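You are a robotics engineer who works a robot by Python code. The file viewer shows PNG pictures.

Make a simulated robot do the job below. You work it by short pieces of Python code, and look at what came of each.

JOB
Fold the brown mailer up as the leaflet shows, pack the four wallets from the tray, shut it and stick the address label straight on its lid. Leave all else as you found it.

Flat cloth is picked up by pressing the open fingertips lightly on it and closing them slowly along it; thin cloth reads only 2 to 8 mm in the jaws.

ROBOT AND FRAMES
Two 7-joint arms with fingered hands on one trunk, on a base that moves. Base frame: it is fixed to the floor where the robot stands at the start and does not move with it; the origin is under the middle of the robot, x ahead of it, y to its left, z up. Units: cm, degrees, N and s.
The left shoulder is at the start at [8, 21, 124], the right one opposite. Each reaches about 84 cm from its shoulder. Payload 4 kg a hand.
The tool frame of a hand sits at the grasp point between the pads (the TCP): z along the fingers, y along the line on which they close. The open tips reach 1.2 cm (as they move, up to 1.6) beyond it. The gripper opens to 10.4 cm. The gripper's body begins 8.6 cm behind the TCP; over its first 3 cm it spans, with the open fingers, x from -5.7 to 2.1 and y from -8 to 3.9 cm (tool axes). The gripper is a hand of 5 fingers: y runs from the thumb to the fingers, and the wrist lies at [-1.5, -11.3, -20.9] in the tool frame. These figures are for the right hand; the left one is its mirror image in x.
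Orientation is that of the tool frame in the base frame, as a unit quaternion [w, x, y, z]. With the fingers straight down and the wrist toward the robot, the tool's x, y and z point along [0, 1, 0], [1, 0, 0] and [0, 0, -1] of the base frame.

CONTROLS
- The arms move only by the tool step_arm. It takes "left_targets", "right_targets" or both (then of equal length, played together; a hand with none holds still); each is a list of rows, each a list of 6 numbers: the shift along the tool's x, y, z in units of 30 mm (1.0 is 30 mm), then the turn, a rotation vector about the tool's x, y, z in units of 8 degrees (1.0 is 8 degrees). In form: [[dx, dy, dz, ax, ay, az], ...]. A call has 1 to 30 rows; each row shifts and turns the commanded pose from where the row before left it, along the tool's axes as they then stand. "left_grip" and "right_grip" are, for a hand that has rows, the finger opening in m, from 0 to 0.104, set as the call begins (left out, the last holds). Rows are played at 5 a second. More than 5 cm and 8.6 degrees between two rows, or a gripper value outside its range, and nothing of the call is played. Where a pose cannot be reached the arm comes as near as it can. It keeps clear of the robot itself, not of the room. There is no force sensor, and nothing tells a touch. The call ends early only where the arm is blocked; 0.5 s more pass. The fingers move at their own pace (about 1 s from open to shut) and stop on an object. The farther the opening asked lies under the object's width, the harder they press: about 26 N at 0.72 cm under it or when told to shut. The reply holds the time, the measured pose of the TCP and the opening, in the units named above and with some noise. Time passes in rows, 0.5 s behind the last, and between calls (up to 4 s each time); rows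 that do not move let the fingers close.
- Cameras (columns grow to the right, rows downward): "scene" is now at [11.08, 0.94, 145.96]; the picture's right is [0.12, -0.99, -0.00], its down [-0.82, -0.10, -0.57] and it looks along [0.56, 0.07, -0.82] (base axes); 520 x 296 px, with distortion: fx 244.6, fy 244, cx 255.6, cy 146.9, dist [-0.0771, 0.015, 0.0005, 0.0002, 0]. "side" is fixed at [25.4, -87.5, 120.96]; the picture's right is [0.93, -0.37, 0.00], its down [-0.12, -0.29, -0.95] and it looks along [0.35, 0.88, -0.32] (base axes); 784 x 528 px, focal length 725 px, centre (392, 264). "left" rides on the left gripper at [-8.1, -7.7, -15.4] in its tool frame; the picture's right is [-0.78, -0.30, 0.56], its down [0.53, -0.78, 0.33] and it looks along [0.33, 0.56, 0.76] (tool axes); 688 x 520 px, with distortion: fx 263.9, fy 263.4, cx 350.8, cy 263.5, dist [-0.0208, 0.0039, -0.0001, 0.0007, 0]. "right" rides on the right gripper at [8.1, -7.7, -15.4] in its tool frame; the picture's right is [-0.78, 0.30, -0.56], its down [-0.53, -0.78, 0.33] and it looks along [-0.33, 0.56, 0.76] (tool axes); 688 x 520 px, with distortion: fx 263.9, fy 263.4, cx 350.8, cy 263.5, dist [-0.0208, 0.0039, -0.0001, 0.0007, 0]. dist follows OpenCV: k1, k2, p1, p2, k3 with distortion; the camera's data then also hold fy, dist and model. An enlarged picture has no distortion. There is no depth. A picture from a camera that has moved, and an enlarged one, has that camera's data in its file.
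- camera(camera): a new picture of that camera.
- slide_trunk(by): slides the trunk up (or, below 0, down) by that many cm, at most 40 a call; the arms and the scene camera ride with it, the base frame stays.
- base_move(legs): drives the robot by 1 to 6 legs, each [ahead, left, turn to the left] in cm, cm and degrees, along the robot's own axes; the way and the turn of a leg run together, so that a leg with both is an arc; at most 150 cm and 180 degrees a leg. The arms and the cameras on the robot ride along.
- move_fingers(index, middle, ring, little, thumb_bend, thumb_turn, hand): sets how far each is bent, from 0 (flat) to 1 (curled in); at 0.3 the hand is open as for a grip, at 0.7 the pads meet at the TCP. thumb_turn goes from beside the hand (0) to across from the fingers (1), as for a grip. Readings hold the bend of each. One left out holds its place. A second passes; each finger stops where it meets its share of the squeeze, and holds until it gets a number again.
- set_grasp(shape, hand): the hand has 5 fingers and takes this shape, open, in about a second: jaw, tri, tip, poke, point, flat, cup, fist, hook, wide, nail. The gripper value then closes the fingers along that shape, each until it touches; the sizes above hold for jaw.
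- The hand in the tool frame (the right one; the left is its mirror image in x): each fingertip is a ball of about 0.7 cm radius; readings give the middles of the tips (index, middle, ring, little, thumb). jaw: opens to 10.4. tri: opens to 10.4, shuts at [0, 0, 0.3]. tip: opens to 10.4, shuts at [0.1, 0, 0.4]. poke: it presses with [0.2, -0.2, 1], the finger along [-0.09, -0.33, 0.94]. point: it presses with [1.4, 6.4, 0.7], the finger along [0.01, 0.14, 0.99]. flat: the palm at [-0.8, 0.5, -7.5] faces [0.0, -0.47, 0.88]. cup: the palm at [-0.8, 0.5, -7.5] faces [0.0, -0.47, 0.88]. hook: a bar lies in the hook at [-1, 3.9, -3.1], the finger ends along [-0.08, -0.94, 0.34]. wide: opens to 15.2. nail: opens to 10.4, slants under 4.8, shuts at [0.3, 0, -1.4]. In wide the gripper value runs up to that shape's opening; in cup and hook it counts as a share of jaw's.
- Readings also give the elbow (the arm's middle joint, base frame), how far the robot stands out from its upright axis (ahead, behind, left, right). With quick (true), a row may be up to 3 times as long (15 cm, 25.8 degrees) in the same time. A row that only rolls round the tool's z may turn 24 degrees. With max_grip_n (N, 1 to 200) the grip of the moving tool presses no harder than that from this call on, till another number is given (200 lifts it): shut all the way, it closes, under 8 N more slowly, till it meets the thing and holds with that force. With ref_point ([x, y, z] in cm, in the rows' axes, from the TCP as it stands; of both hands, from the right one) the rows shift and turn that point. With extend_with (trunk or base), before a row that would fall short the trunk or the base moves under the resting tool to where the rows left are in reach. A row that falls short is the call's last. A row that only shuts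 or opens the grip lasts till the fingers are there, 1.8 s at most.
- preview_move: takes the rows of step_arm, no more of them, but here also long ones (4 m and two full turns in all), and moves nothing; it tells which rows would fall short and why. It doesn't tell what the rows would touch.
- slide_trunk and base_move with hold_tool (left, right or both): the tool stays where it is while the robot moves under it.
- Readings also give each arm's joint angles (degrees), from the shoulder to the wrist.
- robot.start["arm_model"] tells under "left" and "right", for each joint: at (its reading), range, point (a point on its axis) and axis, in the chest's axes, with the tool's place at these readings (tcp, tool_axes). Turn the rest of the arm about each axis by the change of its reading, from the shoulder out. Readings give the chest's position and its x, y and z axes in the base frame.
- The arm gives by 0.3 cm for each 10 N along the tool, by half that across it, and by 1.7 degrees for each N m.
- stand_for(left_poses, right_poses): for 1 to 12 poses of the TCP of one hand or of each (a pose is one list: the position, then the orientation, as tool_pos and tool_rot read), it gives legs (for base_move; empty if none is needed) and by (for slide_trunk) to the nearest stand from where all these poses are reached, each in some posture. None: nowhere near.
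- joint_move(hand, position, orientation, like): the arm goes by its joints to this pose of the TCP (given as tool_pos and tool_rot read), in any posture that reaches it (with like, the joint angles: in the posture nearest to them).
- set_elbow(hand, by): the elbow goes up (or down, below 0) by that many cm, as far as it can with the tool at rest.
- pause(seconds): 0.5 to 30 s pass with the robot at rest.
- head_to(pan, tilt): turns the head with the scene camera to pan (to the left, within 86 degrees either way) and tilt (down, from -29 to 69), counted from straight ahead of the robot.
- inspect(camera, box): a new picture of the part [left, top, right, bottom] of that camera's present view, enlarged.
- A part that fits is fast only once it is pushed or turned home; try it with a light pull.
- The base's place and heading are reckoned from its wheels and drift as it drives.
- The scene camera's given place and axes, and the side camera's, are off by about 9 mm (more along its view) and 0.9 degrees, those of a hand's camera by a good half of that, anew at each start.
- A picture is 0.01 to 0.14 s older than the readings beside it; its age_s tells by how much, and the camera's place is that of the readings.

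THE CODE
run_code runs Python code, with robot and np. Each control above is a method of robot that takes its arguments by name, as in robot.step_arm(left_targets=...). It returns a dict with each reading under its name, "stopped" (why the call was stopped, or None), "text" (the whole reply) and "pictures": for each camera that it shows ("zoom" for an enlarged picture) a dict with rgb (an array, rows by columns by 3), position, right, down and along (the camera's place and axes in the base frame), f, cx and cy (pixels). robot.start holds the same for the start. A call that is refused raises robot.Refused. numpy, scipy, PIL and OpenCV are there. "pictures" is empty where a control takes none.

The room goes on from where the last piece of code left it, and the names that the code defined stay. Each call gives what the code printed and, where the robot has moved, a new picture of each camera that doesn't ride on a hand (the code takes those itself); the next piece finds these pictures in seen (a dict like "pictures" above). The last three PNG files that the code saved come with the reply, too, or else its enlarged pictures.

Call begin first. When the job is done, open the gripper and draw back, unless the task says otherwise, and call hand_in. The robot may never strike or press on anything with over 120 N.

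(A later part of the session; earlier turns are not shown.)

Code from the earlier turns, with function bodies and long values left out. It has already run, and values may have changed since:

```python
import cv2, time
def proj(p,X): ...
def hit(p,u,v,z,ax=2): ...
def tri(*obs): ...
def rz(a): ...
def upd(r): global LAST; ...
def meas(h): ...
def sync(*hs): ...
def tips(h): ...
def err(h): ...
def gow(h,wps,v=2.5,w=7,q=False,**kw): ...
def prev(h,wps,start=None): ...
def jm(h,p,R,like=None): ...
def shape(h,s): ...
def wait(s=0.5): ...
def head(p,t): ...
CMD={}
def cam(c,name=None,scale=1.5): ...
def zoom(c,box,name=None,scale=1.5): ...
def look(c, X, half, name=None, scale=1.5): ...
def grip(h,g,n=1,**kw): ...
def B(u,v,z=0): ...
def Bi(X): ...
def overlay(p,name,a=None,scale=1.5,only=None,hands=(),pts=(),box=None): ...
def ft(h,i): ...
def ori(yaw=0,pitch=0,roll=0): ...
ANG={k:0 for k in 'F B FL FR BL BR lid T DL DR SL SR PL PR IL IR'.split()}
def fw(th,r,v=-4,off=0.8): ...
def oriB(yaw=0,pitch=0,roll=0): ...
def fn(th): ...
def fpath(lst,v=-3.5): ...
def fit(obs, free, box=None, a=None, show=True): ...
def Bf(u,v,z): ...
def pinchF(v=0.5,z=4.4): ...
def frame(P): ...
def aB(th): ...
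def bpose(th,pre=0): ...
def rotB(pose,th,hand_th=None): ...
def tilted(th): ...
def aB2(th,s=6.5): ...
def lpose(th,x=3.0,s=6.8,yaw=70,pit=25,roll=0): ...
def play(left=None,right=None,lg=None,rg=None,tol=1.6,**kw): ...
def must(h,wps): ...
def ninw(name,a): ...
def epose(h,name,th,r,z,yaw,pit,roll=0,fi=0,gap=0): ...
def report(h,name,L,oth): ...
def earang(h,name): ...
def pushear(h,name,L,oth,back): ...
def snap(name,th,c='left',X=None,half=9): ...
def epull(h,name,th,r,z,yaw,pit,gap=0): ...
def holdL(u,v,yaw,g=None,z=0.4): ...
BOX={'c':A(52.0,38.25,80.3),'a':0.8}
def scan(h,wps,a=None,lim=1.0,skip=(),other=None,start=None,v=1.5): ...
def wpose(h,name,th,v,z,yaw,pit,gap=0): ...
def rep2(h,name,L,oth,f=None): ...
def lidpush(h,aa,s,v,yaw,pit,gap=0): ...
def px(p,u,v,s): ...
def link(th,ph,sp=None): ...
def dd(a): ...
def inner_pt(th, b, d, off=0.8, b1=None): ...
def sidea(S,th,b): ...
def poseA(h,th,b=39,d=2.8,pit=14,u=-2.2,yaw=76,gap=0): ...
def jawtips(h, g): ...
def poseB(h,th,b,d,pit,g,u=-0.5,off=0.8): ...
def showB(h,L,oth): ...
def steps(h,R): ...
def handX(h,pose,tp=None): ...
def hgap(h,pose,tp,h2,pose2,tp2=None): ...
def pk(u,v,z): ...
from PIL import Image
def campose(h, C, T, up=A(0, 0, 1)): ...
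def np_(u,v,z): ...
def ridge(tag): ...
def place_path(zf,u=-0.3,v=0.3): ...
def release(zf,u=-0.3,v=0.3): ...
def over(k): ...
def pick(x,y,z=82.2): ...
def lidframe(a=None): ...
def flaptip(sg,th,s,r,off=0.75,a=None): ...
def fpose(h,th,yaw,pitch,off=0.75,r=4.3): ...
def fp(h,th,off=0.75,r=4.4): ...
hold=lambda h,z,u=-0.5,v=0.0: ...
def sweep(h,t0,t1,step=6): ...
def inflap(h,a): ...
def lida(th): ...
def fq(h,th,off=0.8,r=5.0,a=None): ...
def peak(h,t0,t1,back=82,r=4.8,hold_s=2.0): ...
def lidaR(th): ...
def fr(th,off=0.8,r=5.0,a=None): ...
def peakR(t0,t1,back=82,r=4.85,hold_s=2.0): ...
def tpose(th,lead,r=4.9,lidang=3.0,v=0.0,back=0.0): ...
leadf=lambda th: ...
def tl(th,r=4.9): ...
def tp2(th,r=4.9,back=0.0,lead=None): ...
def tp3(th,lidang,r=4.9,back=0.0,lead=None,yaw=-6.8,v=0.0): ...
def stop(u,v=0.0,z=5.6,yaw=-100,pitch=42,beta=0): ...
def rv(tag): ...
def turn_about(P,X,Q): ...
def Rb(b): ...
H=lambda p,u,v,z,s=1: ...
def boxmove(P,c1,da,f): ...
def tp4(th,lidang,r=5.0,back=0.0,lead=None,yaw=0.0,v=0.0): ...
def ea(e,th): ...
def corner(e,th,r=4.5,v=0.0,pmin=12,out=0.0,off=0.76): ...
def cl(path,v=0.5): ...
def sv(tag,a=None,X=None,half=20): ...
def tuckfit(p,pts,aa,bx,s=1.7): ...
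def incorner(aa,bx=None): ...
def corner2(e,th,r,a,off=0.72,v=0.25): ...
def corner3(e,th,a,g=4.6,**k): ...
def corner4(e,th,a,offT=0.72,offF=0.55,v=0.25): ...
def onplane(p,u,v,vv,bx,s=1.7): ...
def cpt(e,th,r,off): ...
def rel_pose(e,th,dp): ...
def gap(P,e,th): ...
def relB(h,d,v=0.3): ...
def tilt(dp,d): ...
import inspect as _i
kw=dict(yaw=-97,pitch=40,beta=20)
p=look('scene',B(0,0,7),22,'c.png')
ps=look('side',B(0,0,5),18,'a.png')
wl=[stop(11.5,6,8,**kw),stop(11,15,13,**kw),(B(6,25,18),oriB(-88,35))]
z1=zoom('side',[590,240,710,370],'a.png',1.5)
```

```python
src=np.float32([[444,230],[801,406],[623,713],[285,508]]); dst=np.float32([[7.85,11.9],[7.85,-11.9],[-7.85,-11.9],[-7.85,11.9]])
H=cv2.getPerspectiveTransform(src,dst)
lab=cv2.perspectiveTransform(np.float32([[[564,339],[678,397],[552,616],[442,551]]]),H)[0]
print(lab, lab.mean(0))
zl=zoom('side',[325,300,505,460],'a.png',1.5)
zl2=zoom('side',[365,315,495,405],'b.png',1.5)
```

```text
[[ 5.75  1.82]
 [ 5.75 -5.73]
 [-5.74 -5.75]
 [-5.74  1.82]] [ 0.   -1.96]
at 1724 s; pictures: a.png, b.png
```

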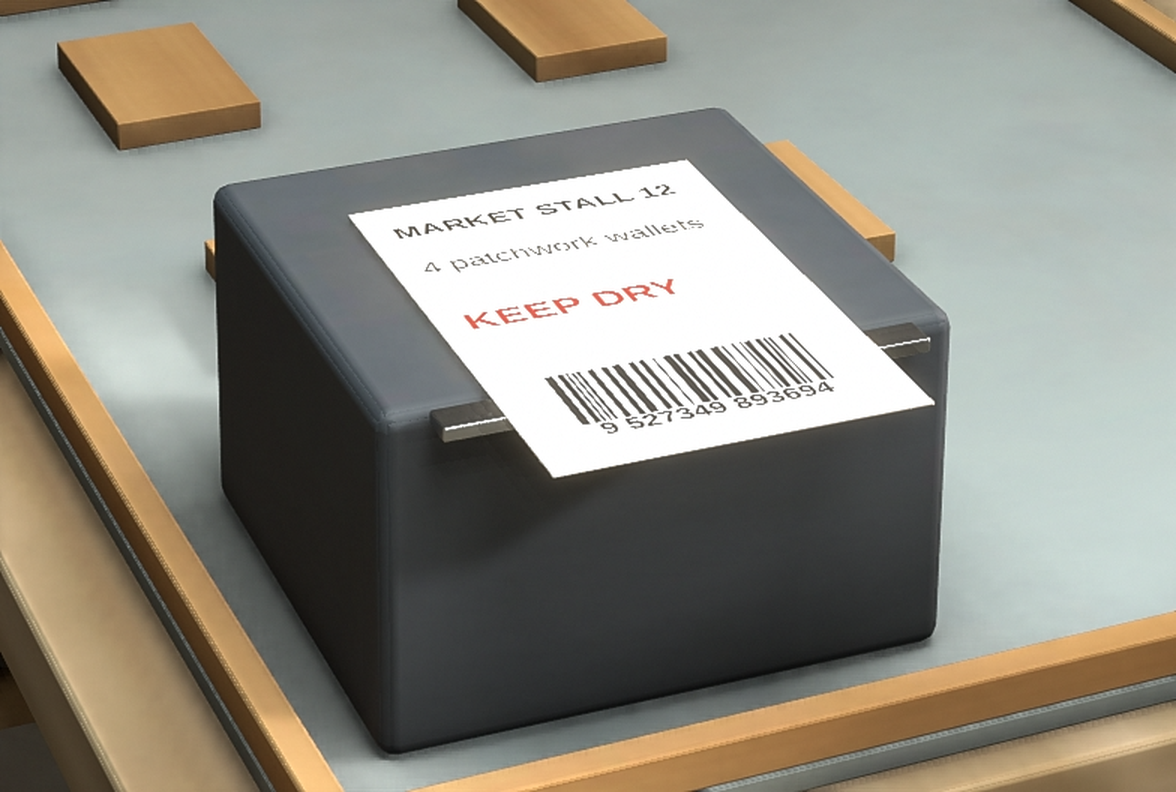

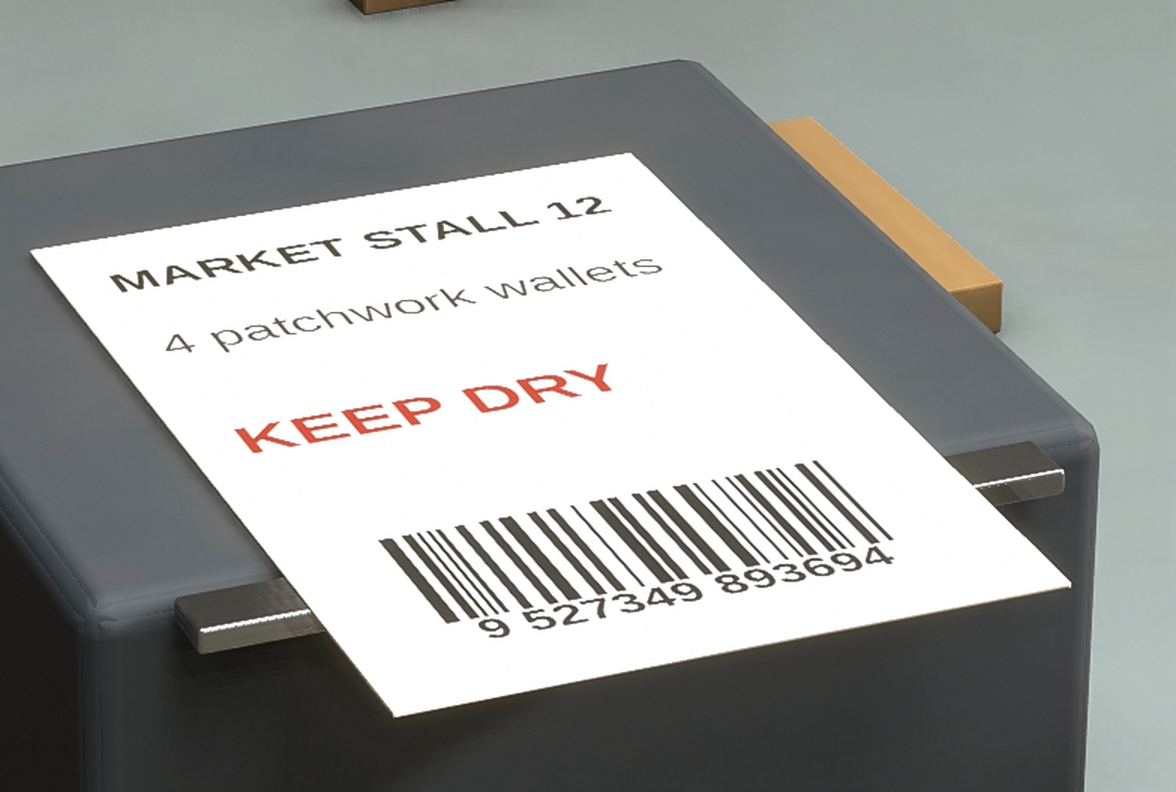

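```python
am=robot.start['arm_model']['right']
print(am if not isinstance(am,dict) else {k:v for k,v in am.items()})
print({k:v for k,v in LAST.items() if k not in('text','pictures')})
def toolview(p,h,name=None,x=0.0,yr=(-9,9),zr=(-14,3),s=40):
    pos,R=meas(h)
    ys=np.arange(yr[0],yr[1],1/s); zs=np.arange(zr[0],zr[1],1/s)
    Y,Z=np.meshgrid(ys,zs)
    X=pos+x*R[:,0]+Y[...,None]*R[:,1]+Z[...,None]*R[:,2]
    uv=proj(p,X.reshape(-1,3)).reshape(Y.shape+(2,)).astype(np.float32)
    im=cv2.remap(np.ascontiguousarray(p['rgb']),uv[...,0],uv[...,1],cv2.INTER_CUBIC)
    im=np.clip(255*(im/255.)**0.7,0,255).astype(np.uint8)
    for y in range(int(yr[0]),int(yr[1])+1):
        for z in range(int(zr[0]),int(zr[1])+1):
            cv2.circle(im,(int((y-yr[0])*s),int((z-zr[0])*s)),3 if (y==0 or z==0) else 1,(0,255,255),-1)
    if name: Image.fromarray(im).save(name)
    return im
ims=[]
for sh in ['jaw','tri']:
    if sh!='jaw': shape('right',sh)
    grip('right',0.4,6)
    p=look('side',meas('right')[0]+np.array([0,0,5]),16)
    ims.append(toolview(p,'right',s=35))
    print(sh,LAST.get('right_fingertips'))
Image.fromarray(np.hstack(ims)).save('a.png')
```

```text
{'at': [84.17, 60.73, -54.23, 87.95, 63.73, -83.56, -13.53], 'range': [[-107.0, 107.0], [-66.0, 124.0], [-147.0, 147.0], [2.0, 147.0], [-164.0, 164.0], [-115.0, 115.0], [-172.0, 172.0]], 'point': [[7.78, -21.01, 7.02], [7.79, -21.01, 0.02], [8.6, -28.82, -4.38], [8.8, -46.64, -15.67], [16.73, -47.15, -9.92], [33.83, -51.91, 0.15], [38.05, -51.9, -5.44]], 'axis': [[0.0017, 0.0001, -1.0], [-0.9948, -0.1015, -0.0017], [0.0894, -0.8677, -0.4889], [-0.5423, -0.4541, 0.7068], [0.8381, -0.233, 0.4934], [-0.1868, -0.9721, -0.1418], [0.6033, 0.0004, -0.7975]], 'slides': [False, False, False, False, False, False, False], 'tcp':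 [45.21, -50.4, -20.75], 'tool_axes': [[0.0002, 1.0, 0.0006], [1.0, -0.0002, 0.0019], [0.0019, 0.0006, -1.0]]}
{'stopped': None, 't': 1724.4, 'left_tool_pos': [55.23, 55.26, 98.77], 'left_tool_rot': [0.3, 0.948, 0.102, 0.03], 'left_grip_width': 0.02, 'left_shape': 'poke', 'left_bend': [0.71, 0.93, 0.95, 0.96, 1.0, 1.0], 'left_fingertips': [[-0.21, 0.11, 0.31], [0.88, -0.41, -4.74], [2.47, -0.7, -5.58], [3.8, -0.93, -6.12], [-0.63, -0.33, -4.12]], 'left_joint angles': [71.7, 55.3, -69.1, 73.4, 122.2, -87.5, -82.0], 'left_elbow': [22.44, 74.06, 104.73], 'right_tool_pos': [47.43, 29.06, 97.47], 'right_tool_rot': [0.061, 0.638, 0.765, 0.058], 'right_grip_width': 8.35, 'right_shape': 'jaw', 'right_bend': [0.38, 0.38, 0.37, 0.38, 0.38, 0.98], 'right_fingertips': [[0.69, 4.88, 0.38], [-1.04, 4.92, 0.4], [-2.78, 4.96, -0.04], [-4.32, 5.03, -1.47], [0.07, -4.98, 0.28]], 'right_joint angles': [9.5, 24.6, -63.1, 125.2, -12.0, -103.3, 41.1], 'right_elbow': [27.59, 4.55, 94.77], "left joints allow a turn about the tool's z of": [100.0, -230.0], 'trunk travel left (down, up)': [-59.9, 24.1], 'robot x, y, heading': [8.58, 29.39, 0.1], 'stands out': [52.2, 27.0, 52.0, 32.1], 'chest position': [8.73, 29.62, 122.31], 'chest axes': [[1.0, 0.0001, -0.0022], [-0.0001, 1.0, -0.001], [0.0022, 0.001, 1.0]], 'head pan, tilt': [12.1, 51.9]}
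jaw [[0.6, 0.82, 0.4], [-1.08, 0.87, 0.32], [-2.75, 0.96, 0.12], [-4.28, 1.08, -1.22], [-0.02, -1.05, 0.3]]
tri [[0.85, 0.96, 0.38], [-0.91, 0.97, 0.42], [-2.48, -0.64, -5.47], [-3.62, -0.82, -6.14], [0.06, -1.07, 0.31]]
at 1734 s; pictures: scene, side, a.png
```

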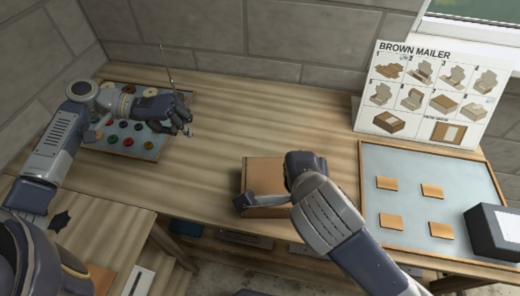

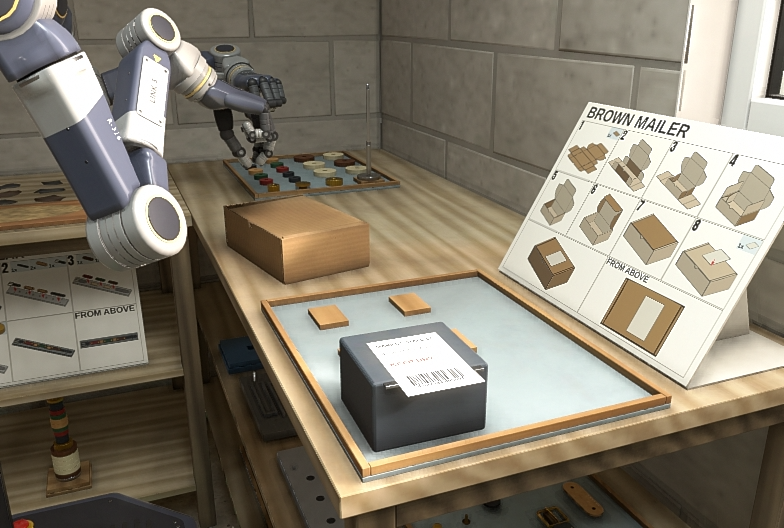

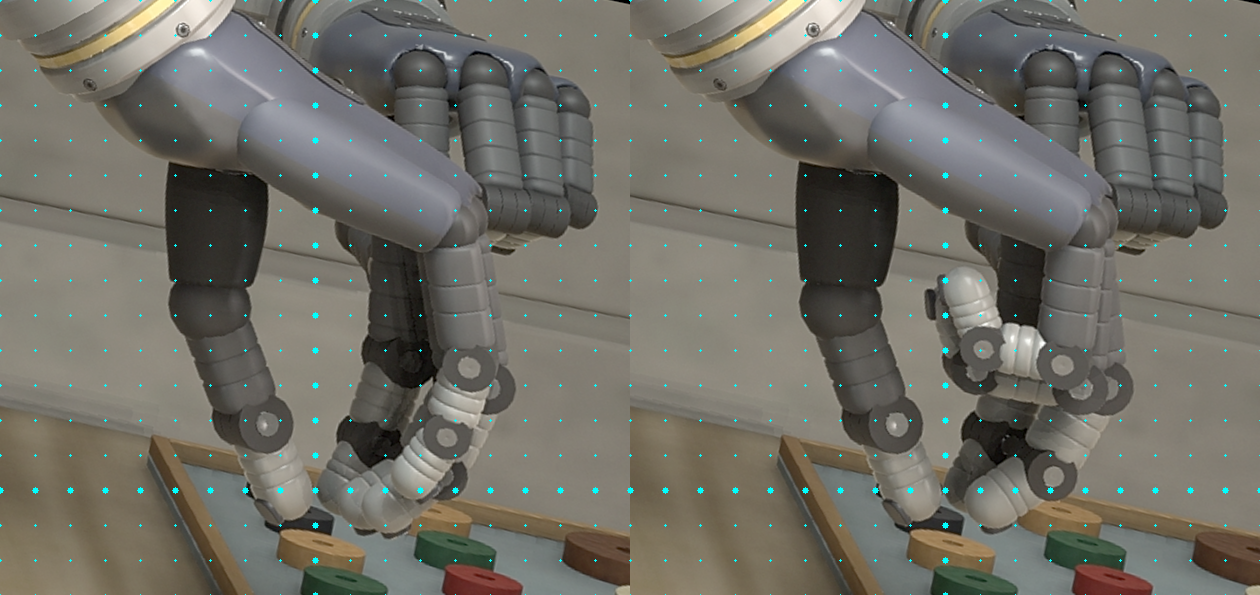

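```python
grip('right',4,4)
head(-55,45)
pz=look('scene',[52,-30,90],16,'a.png',2.0)
cs=[(30,251),(631,152),(1072,586),(395,717)]
for z in (88,89,90,91):
    C=np.array([hit(zl2,u/1.5,v/1.5,z) for u,v in cs])
    print(z,C.round(2).tolist(),[round(np.linalg.norm(C[i]-C[(i+1)%4]),2) for i in range(4)])
pf=cam('side')
print(hit(pf,340,518,80.3),hit(pf,700,420,80.3))
```

```text
88 [[48.23, -22.81, 88.0], [55.95, -22.97, 88.0], [55.68, -34.6, 88.0], [47.98, -34.43, 88.0]] [np.float64(7.72), np.float64(11.63), np.float64(7.7), np.float64(11.62)]
89 [[47.54, -24.77, 89.0], [55.02, -24.92, 89.0], [54.77, -36.2, 89.0], [47.3, -36.04, 89.0]] [np.float64(7.49), np.float64(11.28), np.float64(7.47), np.float64(11.27)]
90 [[46.85, -26.73, 90.0], [54.1, -26.88, 90.0], [53.85, -37.8, 90.0], [46.62, -37.64, 90.0]] [np.float64(7.25), np.float64(10.92), np.float64(7.23), np.float64(10.92)]
91 [[46.16, -28.69, 91.0], [53.17, -28.83, 91.0], [52.93, -39.4, 91.0], [45.94, -39.25, 91.0]] [np.float64(7.02), np.float64(10.57), np.float64(7.0), np.float64(10.56)]
[ 40.04 -38.58  80.3 ] [ 79.48 -37.93  80.3 ]
at 1738 s; pictures: scene, side, a.png
```

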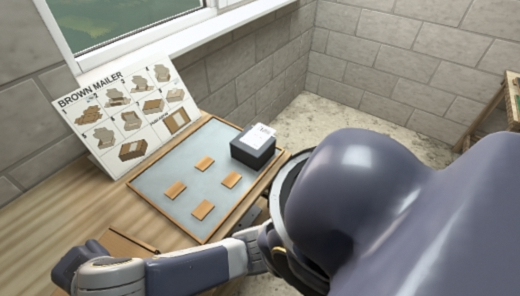

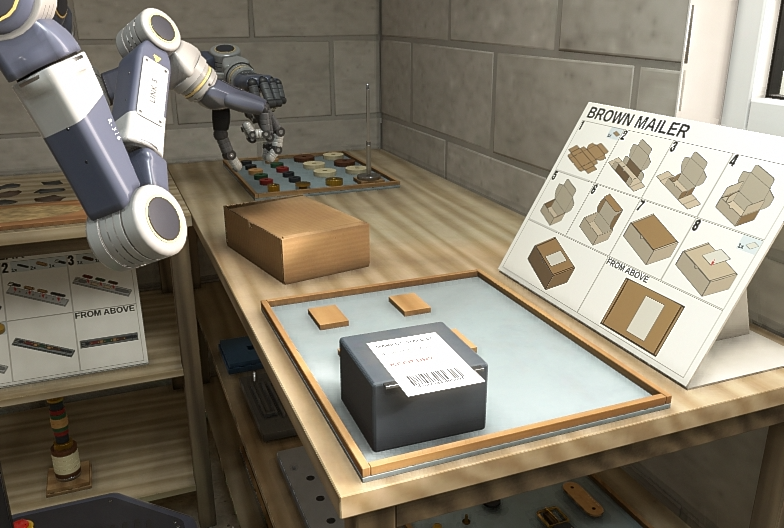

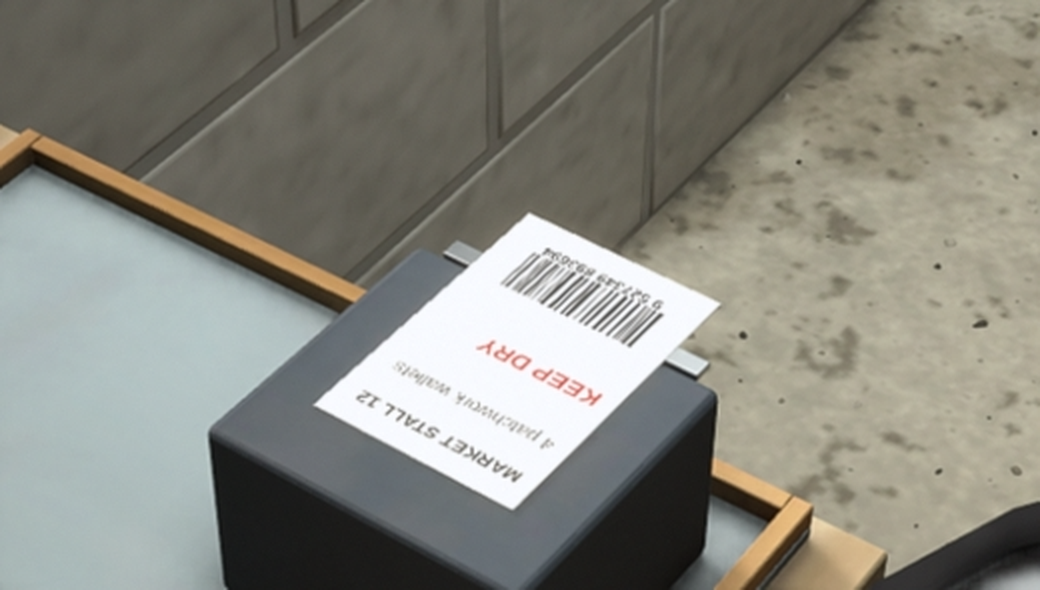

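```python
cs2=[(513,510),(314,405),(528,213),(721,303)]
for (a,b),(c,d) in zip(cs,cs2):
    print(tri(px(zl2,a,b,1.5),px(pz,c,d,2.0)))
print('bar',tri(px(zl2,202,630,1.5),px(pz,709,366,2.0)),tri(px(zl2,1062,470,1.5),px(pz,459,240,2.0)))
from scipy.spatial.transform import Rotation as Ro
def pq(pos,R):
    q=Ro.from_matrix(R).as_quat(); return [float(x) for x in list(pos)+[q[3],q[0],q[1],q[2]]]
for yaw,pitch in [(89,90),(89,80),(70,90),(60,90),(45,90),(30,90)]:
    R=ori(yaw,pitch); X=np.array([51.5,-34.2,88.4])
    try:
        r=robot.stand_for(right_poses=[pq(X,R),pq(X-5*R[:,2],R),pq(X+[0,0,6],R)])
        print(yaw,pitch,r['text'][:200])
    except Exception as e: print(yaw,pitch,e)
```

```text
(array([ 47.82, -23.66,  88.38]), [0.13, 0.13])
(array([ 55.43, -23.82,  88.36]), [0.13, 0.13])
(array([ 55.22, -35.23,  88.34]), [0.11, 0.11])
(array([ 47.59, -35.1 ,  88.36]), [0.12, 0.12])
bar (array([ 46.47, -32.51,  88.22]), [0.17, 0.17]) (array([ 56.38, -32.85,  88.29]), [0.14, 0.14])
89 90 legs: [[0.0, -37.5, 0.0]]
by: -40.0
89 80 legs: [[0.0, -45.0, 0.0]]
by: -20.0
70 90 legs: [[0.0, -37.5, 0.0]]
by: -20.0
60 90 legs: [[0.0, -30.0, 0.0]]
by: -30.0
45 90 legs: [[0.0, -22.5, 0.0]]
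by: -30.0
30 90 legs: [[0.0, -15.0, 0.0]]
by: -30.0
at 1738 s; pictures: scene, side
```

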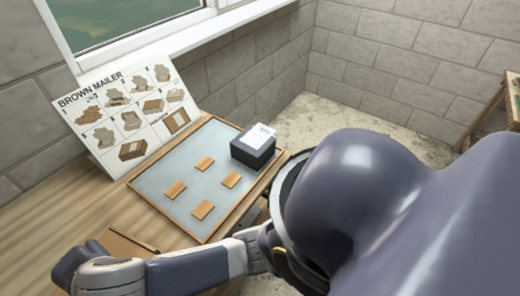

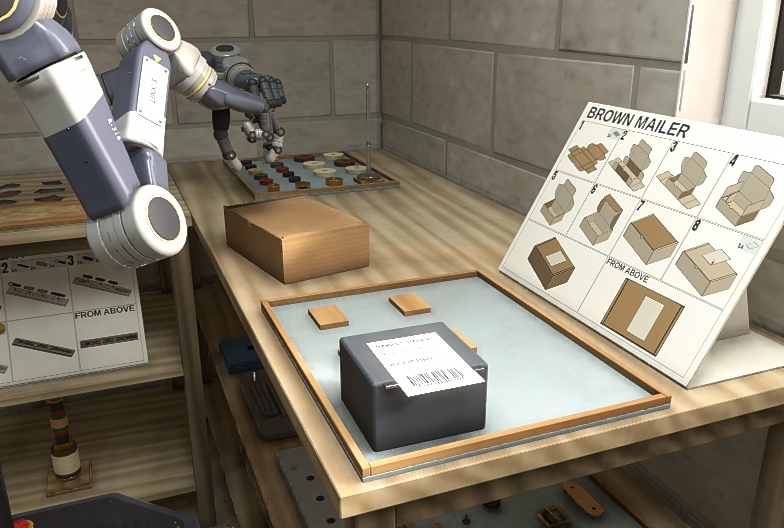

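```python
LABC=np.array([[47.82,-23.66,88.36],[55.43,-23.82,88.36],[55.22,-35.23,88.36],[47.59,-35.10,88.36]])
from scipy.optimize import least_squares
AM=robot.start['arm_model']
def fk(h,q):
    m=AM[h]; R=np.eye(3); t=np.zeros(3); pts=[]
    for i in range(7):
        ax=np.array(m['axis'][i]); ax/=np.linalg.norm(ax); pt=np.array(m['point'][i])
        pts.append(R@pt+t)
        Ri=Ro.from_rotvec(ax*np.radians(q[i]-m['at'][i])).as_matrix()
        t=R@(pt-Ri@pt)+t; R=R@Ri
    return R@np.array(m['tcp'])+t, R@np.array(m['tool_axes']).T, np.array(pts)
ch=np.array(LAST['chest position'])
pos,R,pts=fk('right',LAST['right_joint angles']); print(pos+ch,LAST['right_tool_pos'],(pts+ch).round(1),LAST['right_elbow'])
def ik(h,X,R,chest,head=0,n=14,seed=0):
    rng=np.random.default_rng(seed); rg=np.array(AM[h]['range']); mid=rg.mean(1); hw=(rg[:,1]-rg[:,0])/2
    Q_=rz(head); Xl=Q_.T@(np.array(X)-chest); Rl=Q_.T@R; out=[]
    for k in range(n):
        q0=mid+hw*rng.uniform(-.7,.7,7)
        def f(q):
            p,Rr,_=fk(h,q); return np.r_[p-Xl,30*Ro.from_matrix(Rr@Rl.T).as_rotvec(),0.15*((q-mid)/hw)**3]
        s=least_squares(f,q0,bounds=(rg[:,0],rg[:,1]),max_nfev=60)
        if np.linalg.norm(s.fun[:6])<0.1 and not any(np.abs(s.x-o[0]).max()<8 for o in out):
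            pts=fk(h,s.x)[2]@Q_.T+chest
            out.append((s.x.round(0),pts[3].round(0),pts[5].round(0),np.minimum(s.x-rg[:,0],rg[:,1]-s.x).min().round(0)))
    return out
X=np.array([51.4,-34.4,88.4])
for chest in [(8.6,-15,122),(8.6,-25,122),(8.6,-15,107),(8.6,-25,107),(8.6,-25,97),(8.6,-15,97)]:
    print(chest,[ (o[0].tolist(),o[1].tolist(),o[3]) for o in ik('right',X,ori(89,90),np.array(chest),n=8)])
```

```text
[47.17 28.88 97.63] [47.42, 28.96, 97.55] [[ 16.5   8.6 129.3]
 [ 16.5   8.6 122.3]
 [ 20.2   8.  114.2]
 [ 27.8   4.9  94.7]
 [ 28.5  10.9 102.5]
 [ 32.9  25.2 116.4]
 [ 37.9  26.  111.6]] [27.83, 4.73, 94.62]
(8.6, -15, 122) []
(8.6, -25, 122) []
(8.6, -15, 107) [([64.0, 43.0, -82.0, 57.0, -9.0, 102.0, 77.0], [24.0, -55.0, 85.0], np.float64(13.0)), ([59.0, 64.0, -119.0, 57.0, -154.0, -105.0, -125.0], [29.0, -61.0, 95.0], np.float64(10.0)), ([58.0, 33.0, -57.0, 57.0, -26.0, 106.0, 87.0], [23.0, -50.0, 81.0], np.float64(9.0))]
(8.6, -25, 107) [([59.0, 36.0, -81.0, 67.0, -15.0, 89.0, 73.0], [24.0, -62.0, 82.0], np.float64(26.0)), ([52.0, 63.0, -121.0, 67.0, -151.0, -93.0, -135.0], [32.0, -69.0, 94.0], np.float64(13.0)), ([39.0, 20.0, -35.0, 67.0, -42.0, 98.0, 88.0], [23.0, -52.0, 78.0], np.float64(17.0)), ([53.0, 27.0, -62.0, 67.0, -29.0, 93.0, 81.0], [23.0, -57.0, 80.0], np.float64(22.0))]
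(8.6, -25, 97) [([60.0, 37.0, -72.0, 83.0, -18.0, 77.0, 87.0], [24.0, -62.0, 73.0], np.float64(38.0)), ([57.0, 74.0, -115.0, 83.0, -146.0, -83.0, -131.0], [31.0, -72.0, 90.0], np.float64(18.0)), ([24.0, 21.0, -13.0, 83.0, -47.0, 90.0, 106.0], [24.0, -50.0, 68.0], np.float64(25.0)), ([54.0, 30.0, -57.0, 83.0, -29.0, 80.0, 94.0], [23.0, -58.0, 70.0], np.float64(35.0))]
(8.6, -15, 97) [([68.0, 45.0, -72.0, 74.0, -11.0, 90.0, 91.0], [23.0, -56.0, 75.0], np.float64(25.0)), ([66.0, 75.0, -114.0, 74.0, -150.0, -95.0, -119.0], [27.0, -63.0, 90.0], np.float64(14.0)), ([48.0, 29.0, -30.0, 74.0, -36.0, 98.0, 109.0], [25.0, -46.0, 70.0], np.float64(17.0))]
at 1738 s; pictures: none, as the robot has not moved
```

```python
BOX['a']=11.9
Xp=B(-4.9,-2,10)
for chest in [(8.6,29,102),(-2,35,102),(-2,35,112),(-8,35,107),(2,30,112)]:
    print(chest,[ (o[0].tolist(),o[1].tolist(),o[3]) for o in ik('right',Xp,ori(12,75),np.array(chest),n=6)])
    for yaw,pitch in [(-50,25)]:
        print('   L',[ (o[0].tolist(),o[1].tolist(),o[3]) for o in ik('left',B(4,-2,8.3),ori(yaw,pitch),np.array(chest),n=5)])
```

```text
(8.6, 29, 102) [([2.0, -26.0, -38.0, 126.0, 44.0, 18.0, -65.0], [2.0, 7.0, 76.0], np.float64(21.0)), ([-50.0, -19.0, 0.0, 126.0, -104.0, -36.0, 92.0], [9.0, -1.0, 74.0], np.float64(21.0))]
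   L [([39.0, 64.0, -68.0, 110.0, 59.0, -57.0, 12.0], [36.0, 68.0, 88.0], np.float64(37.0)), ([44.0, 82.0, -82.0, 110.0, -116.0, 41.0, -156.0], [36.0, 72.0, 98.0], np.float64(16.0)), ([23.0, 45.0, -42.0, 110.0, 49.0, -75.0, -3.0], [35.0, 59.0, 80.0], np.float64(37.0)), ([-4.0, 37.0, -8.0, 110.0, -143.0, 89.0, 163.0], [33.0, 49.0, 77.0], np.float64(9.0))]
(-2, 35, 102) [([16.0, -7.0, -30.0, 117.0, 28.0, 2.0, -32.0], [0.0, 14.0, 72.0], np.float64(30.0)), ([-46.0, -7.0, 27.0, 117.0, -98.0, -8.0, 98.0], [2.0, 11.0, 72.0], np.float64(30.0)), ([19.0, -7.0, -33.0, 117.0, 12.0, 2.0, -16.0], [0.0, 15.0, 72.0], np.float64(30.0))]
   L [([17.0, 65.0, -56.0, 81.0, 58.0, -54.0, -1.0], [31.0, 65.0, 89.0], np.float64(59.0)), ([25.0, 93.0, -92.0, 81.0, -100.0, 28.0, -166.0], [32.0, 70.0, 104.0], np.float64(6.0)), ([7.0, 56.0, -36.0, 81.0, 48.0, -64.0, -10.0], [30.0, 60.0, 84.0], np.float64(51.0)), ([-8.0, 51.0, -12.0, 81.0, -144.0, 73.0, 160.0], [28.0, 53.0, 82.0], np.float64(12.0))]
(-2, 35, 112) [([21.0, -13.0, -30.0, 101.0, -14.0, 23.0, 8.0], [-3.0, 16.0, 83.0], np.float64(46.0)), ([-15.0, -11.0, -1.0, 101.0, 11.0, 23.0, -12.0], [-2.0, 12.0, 83.0], np.float64(46.0))]
   L [([18.0, 52.0, -58.0, 79.0, 53.0, -45.0, -9.0], [27.0, 65.0, 93.0], np.float64(68.0)), ([21.0, 93.0, -113.0, 79.0, -122.0, 8.0, -137.0], [33.0, 68.0, 114.0], np.float64(31.0)), ([5.0, 43.0, -34.0, 79.0, 44.0, -55.0, -21.0], [25.0, 59.0, 89.0], np.float64(60.0)), ([-9.0, 39.0, -10.0, 79.0, -143.0, 62.0, 150.0], [23.0, 54.0, 87.0], np.float64(21.0))]
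(-8, 35, 107) [([28.0, 3.0, -43.0, 99.0, 17.0, 11.0, -16.0], [-1.0, 13.0, 77.0], np.float64(48.0)), ([-14.0, 2.0, 1.0, 99.0, 7.0, 11.0, -7.0], [-1.0, 14.0, 77.0], np.float64(48.0)), ([-1.0, 2.0, -13.0, 99.0, 10.0, 11.0, -10.0], [-1.0, 14.0, 77.0], np.float64(48.0))]
   L [([12.0, 66.0, -57.0, 64.0, 66.0, -45.0, -15.0], [26.0, 63.0, 94.0], np.float64(58.0)), ([3.0, 57.0, -34.0, 64.0, 53.0, -55.0, -23.0], [24.0, 58.0, 89.0], np.float64(60.0)), ([-1.0, 56.0, -25.0, 64.0, -132.0, 58.0, 154.0], [24.0, 56.0, 89.0], np.float64(18.0))]
(2, 30, 112) [([3.0, -17.0, -27.0, 103.0, 18.0, 26.0, -28.0], [-0.0, 9.0, 84.0], np.float64(44.0)), ([-22.0, -14.0, -9.0, 103.0, 35.0, 30.0, -41.0], [1.0, 5.0, 83.0], np.float64(44.0))]
   L [([32.0, 49.0, -67.0, 92.0, 56.0, -47.0, -9.0], [28.0, 64.0, 92.0], np.float64(55.0)), ([34.0, 90.0, -109.0, 92.0, -128.0, 11.0, -139.0], [34.0, 69.0, 113.0], np.float64(33.0)), ([13.0, 34.0, -32.0, 92.0, 45.0, -63.0, -24.0], [25.0, 55.0, 86.0], np.float64(52.0)), ([-3.0, 31.0, -10.0, 92.0, -141.0, 69.0, 148.0], [24.0, 51.0, 85.0], np.float64(23.0))]
at 1738 s; pictures: none, as the robot has not moved
```

```python
wl=[(np.array([48,52,118.]),ori(-50,35))]
print(prev('left',wl)[:300])
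wr=[(np.array([48,12,112.]),ori(20,40))]
print(prev('right',wr)[:300])
```

```text
every row is in reach
left fingertips at the last pose, as now bent (base frame): [[47.8, 51.7, 118.1], [46.5, 54.9, 121.9], [47.3, 56.4, 122.4], [47.9, 57.7, 122.9], [45.6, 53.6, 121.5]]
right hand would fall short: row 1 (row 1: the arm would meet the robot's body; short by 11.5 cm and 17.0 degrees; the last pose is in reach with the trunk moved by -10.0 cm; with extend_with the robot looks for a place from which the rows are in reach)
right fingertips at the last pose, as now bent
at 1738 s; pictures: scene, side
```

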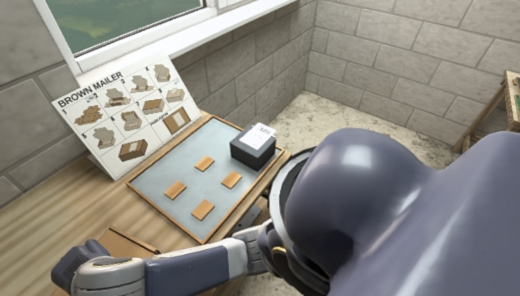

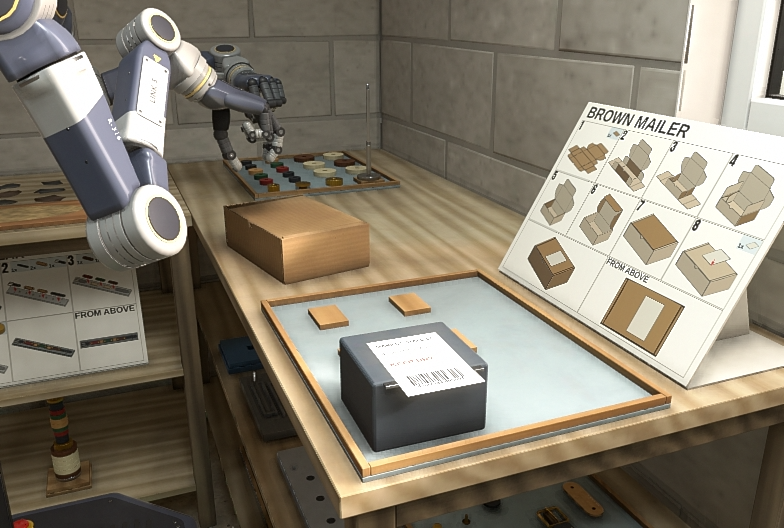

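```python
gow('left',wl,v=3)
wr=[(np.array([54,24,103.]),ori(12,20)),(np.array([60,8,108.]),ori(25,45)),(np.array([60,-5,112.]),ori(45,70))]
print(prev('right',wr)[:400])
```

```text
left at [ 47.54  52.15 118.32] err [-0.46  0.15  0.32] 0.22
every row is in reach
right fingertips at the last pose, as now bent (base frame): [[60.1, -3.3, 114.4], [61.4, -4.5, 114.4], [57.8, -10.4, 113.2], [58.1, -11.7, 113.4], [59.3, -5.3, 109.3]]
at 1740 s; pictures: scene, side
```

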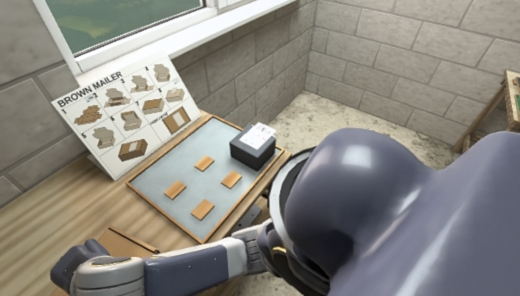

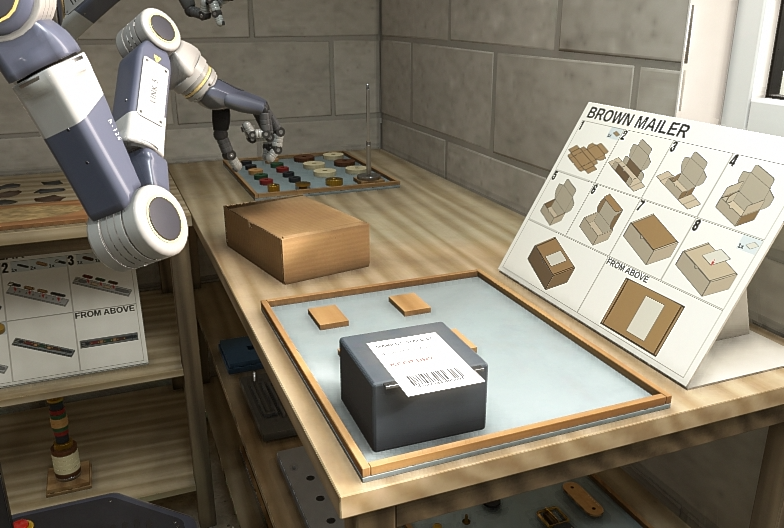

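```python
gow('right',wr,v=3)
print(LAST['right_joint angles'],LAST['right_elbow'])
head(-80,62)
pf=cam('scene','b.png',2)
head(5,55)
pb=look('scene',B(0,0,7),18,'a.png',2)
```

```text
right at [ 59.66  -4.92 112.04] err [-0.34  0.08  0.04] 0.08
[66.0, 34.5, -26.5, 78.9, 119.6, -78.4, -72.6] [22.24, -6.03, 96.39]
at 1747 s; pictures: scene, side, b.png, a.png
```

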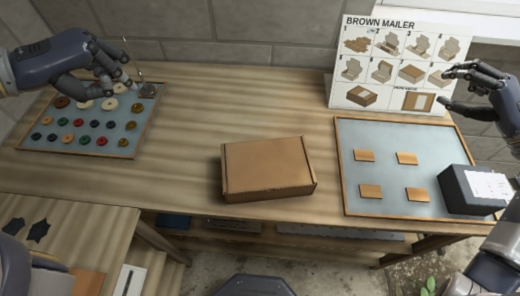

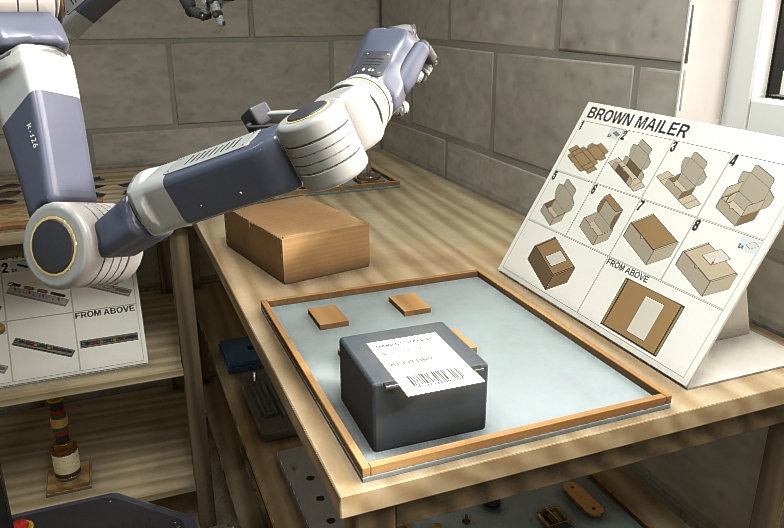

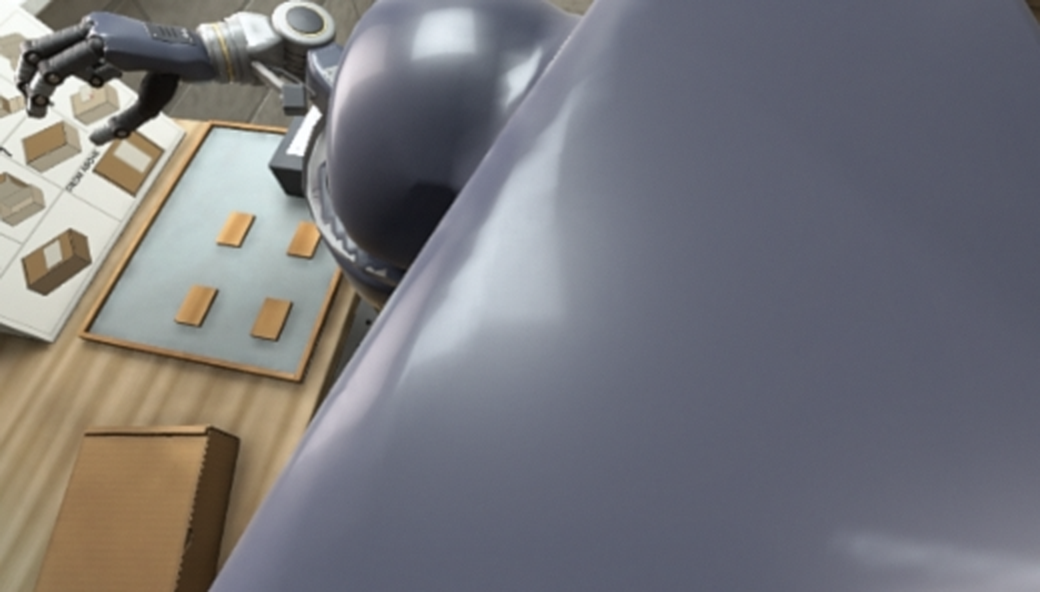

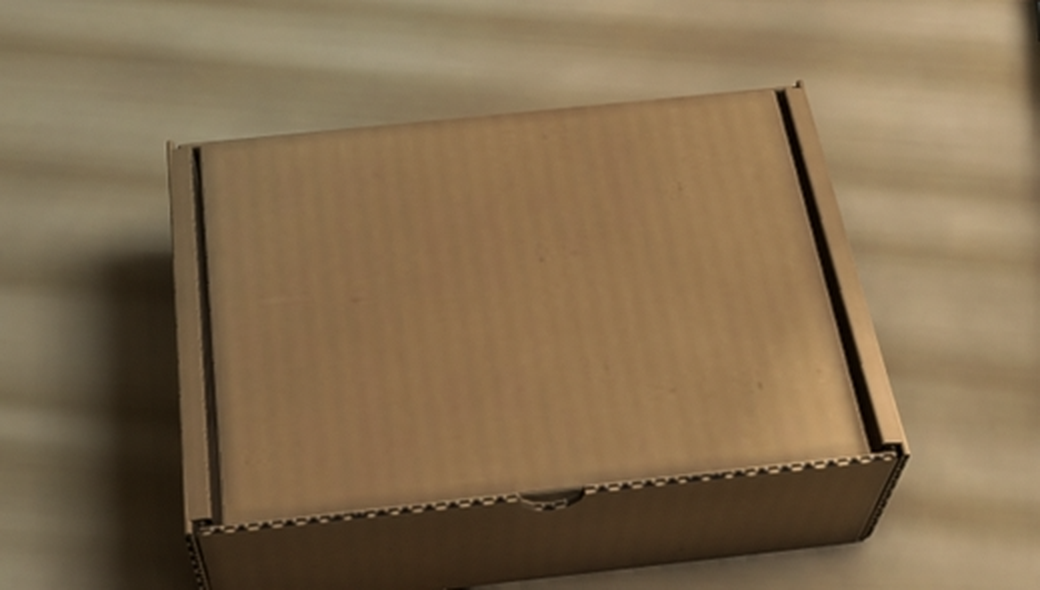

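```python
head(-25,69)
pf=cam('scene','b.png',2.2)
for z in (0,20,40): print(z,hit(seen['scene'],428,286,z))
```

```text
0 [ 37.21 -61.09   0.  ]
20 [ 34.79 -48.43  20.  ]
40 [ 32.36 -35.78  40.  ]
at 1748 s; pictures: scene, side, b.png
```

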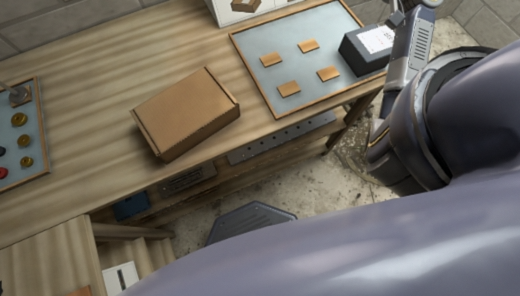

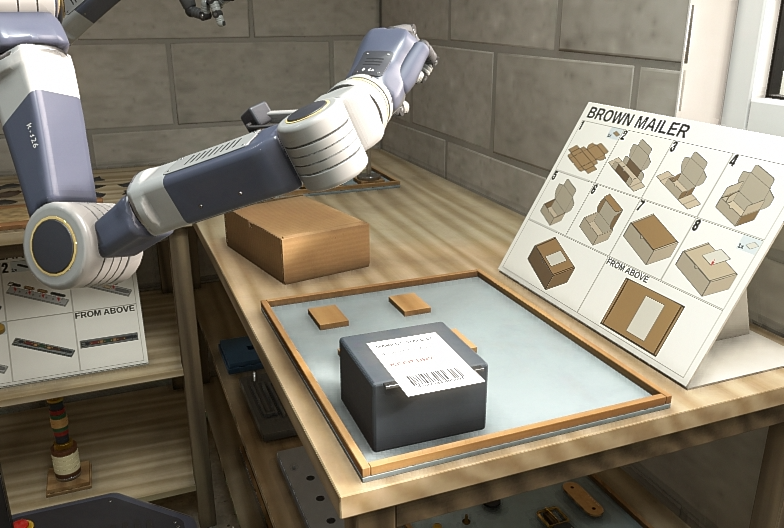

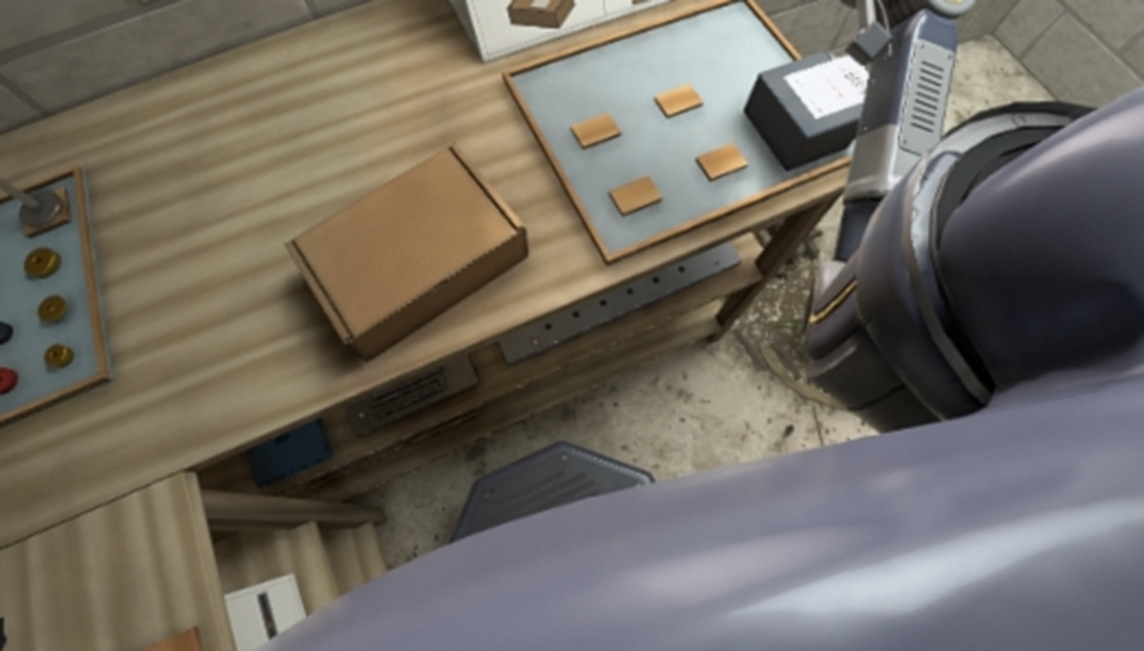

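```python
head(5,62)
u,v=proj(cam('scene'),np.array([37,-61,0.]))[0]; print(u,v)
pa=look('scene',[37,-61,0],45,'a.png',1.6)
r=upd(robot.base_move(legs=[[0,-25,0]])); sync('left','right'); print(r['text'][:200], LAST['robot x, y, heading'])
head(-5,62)
pb2=look('scene',[37,-61,0],45,'b.png',1.6)
```

```text
418.90168418445865 248.05087914159307
t: 1751.5
left_tool_pos: [47.5, 26.61, 118.34]
left_tool_rot: [0.281, 0.896, 0.328, 0.103]
left_grip_width: 0.02
left_shape: poke
left_bend: [0.71, 0.93, 0.95, 0.96, 1.0, 1.0]
left_fingertips: [[-0.21 [8.6, 4.13, 0.2]
at 1753 s; pictures: scene, side, a.png, b.png
```

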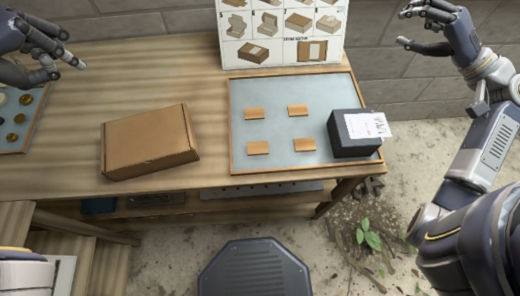

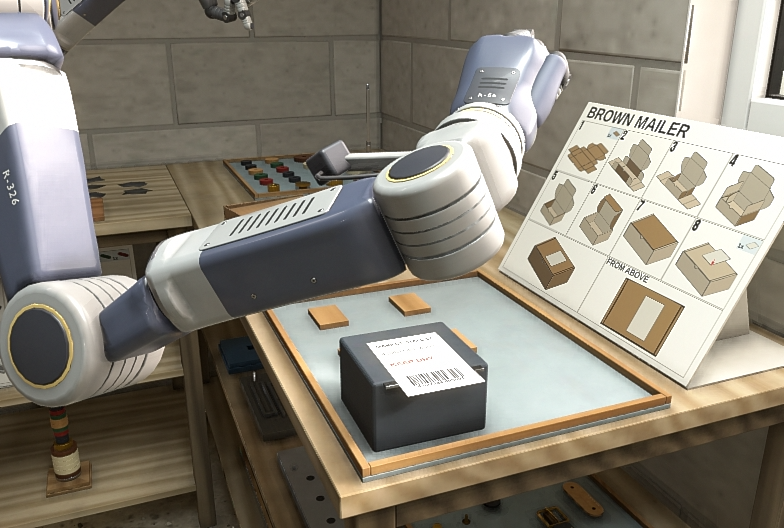

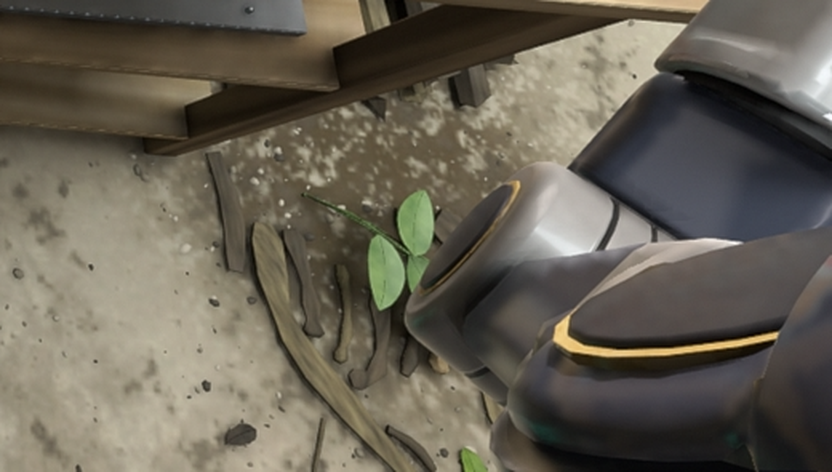

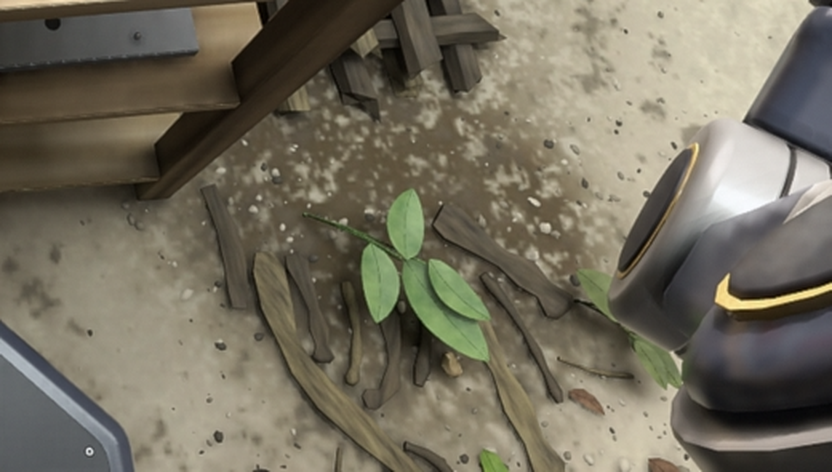

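```python
for u,v in [(205,190),(235,305),(255,260),(275,345),(365,460)]: print(hit(pb2,u/1.6,v/1.6,0))
pf=cam('scene')
for z in (20,30):
    print(z,[hit(pf,u,v,z).round(0) for u,v in [(197,280),(230,240),(273,237),(308,268),(312,293)]])
print(LAST['stands out'])
X=np.array([51.4,-34.4,88.4])
for chest in [(8.6,-12,100),(10,-14,100),(10,-14,95)]:
    print(chest,[ (o[0].tolist(),o[1].tolist(),o[3]) for o in ik('right',X-[0,5,0],ori(89,90),np.array(chest),n=8)])
```

```text
[ 43.21 -39.16   0.  ]
[ 30.26 -39.83   0.  ]
[ 34.88 -43.25   0.  ]
[ 25.73 -43.37   0.  ]
[ 13.63 -50.31   0.  ]
20 [array([17., 30., 20.]), array([33., 14., 20.]), array([33., -6., 20.]), array([ 18., -21.,  20.]), array([  8., -21.,  20.])]
30 [array([17., 28., 30.]), array([32., 13., 30.]), array([32., -6., 30.]), array([ 18., -19.,  30.]), array([  9., -19.,  30.])]
[53.9, 27.0, 54.9, 57.2]
(8.6, -12, 100) [([68.0, 50.0, -73.0, 57.0, -6.0, 105.0, 90.0], [23.0, -55.0, 80.0], np.float64(10.0)), ([67.0, 71.0, -112.0, 57.0, -153.0, -109.0, -111.0], [26.0, -60.0, 91.0], np.float64(6.0)), ([64.0, 44.0, -58.0, 57.0, -16.0, 107.0, 97.0], [24.0, -52.0, 78.0], np.float64(8.0))]
(10, -14, 100) [([72.0, 47.0, -75.0, 64.0, -8.0, 102.0, 90.0], [23.0, -56.0, 79.0], np.float64(13.0)), ([69.0, 72.0, -114.0, 64.0, -153.0, -106.0, -115.0], [26.0, -63.0, 91.0], np.float64(9.0)), ([65.0, 38.0, -53.0, 64.0, -23.0, 105.0, 101.0], [24.0, -51.0, 76.0], np.float64(10.0))]
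(10, -14, 95) [([72.0, 48.0, -68.0, 71.0, -9.0, 96.0, 98.0], [23.0, -56.0, 74.0], np.float64(19.0)), ([72.0, 77.0, -111.0, 71.0, -151.0, -101.0, -111.0], [25.0, -64.0, 89.0], np.float64(13.0)), ([60.0, 37.0, -39.0, 71.0, -27.0, 100.0, 111.0], [25.0, -50.0, 70.0], np.float64(15.0))]
at 1753 s; pictures: none, as the robot has not moved
```

```python
r=upd(robot.base_move(legs=[[0,-22,0]])); sync('left','right'); print(r['stopped'], LAST['robot x, y, heading'], CMD['right'][0], CMD['left'][0])
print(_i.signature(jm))
ch=np.array(LAST['chest position']); print(ch)
sol=ik('right',[51.4,-44,115],ori(89,88),ch,n=8); print(sol)
```

```text
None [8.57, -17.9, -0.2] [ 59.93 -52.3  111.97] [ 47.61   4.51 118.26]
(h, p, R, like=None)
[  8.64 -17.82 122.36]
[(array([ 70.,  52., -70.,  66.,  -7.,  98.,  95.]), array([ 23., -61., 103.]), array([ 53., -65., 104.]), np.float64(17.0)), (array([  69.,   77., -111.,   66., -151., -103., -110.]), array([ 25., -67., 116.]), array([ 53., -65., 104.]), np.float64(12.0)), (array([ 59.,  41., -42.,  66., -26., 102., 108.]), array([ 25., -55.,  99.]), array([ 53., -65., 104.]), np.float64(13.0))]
at 1755 s; pictures: scene, side
```

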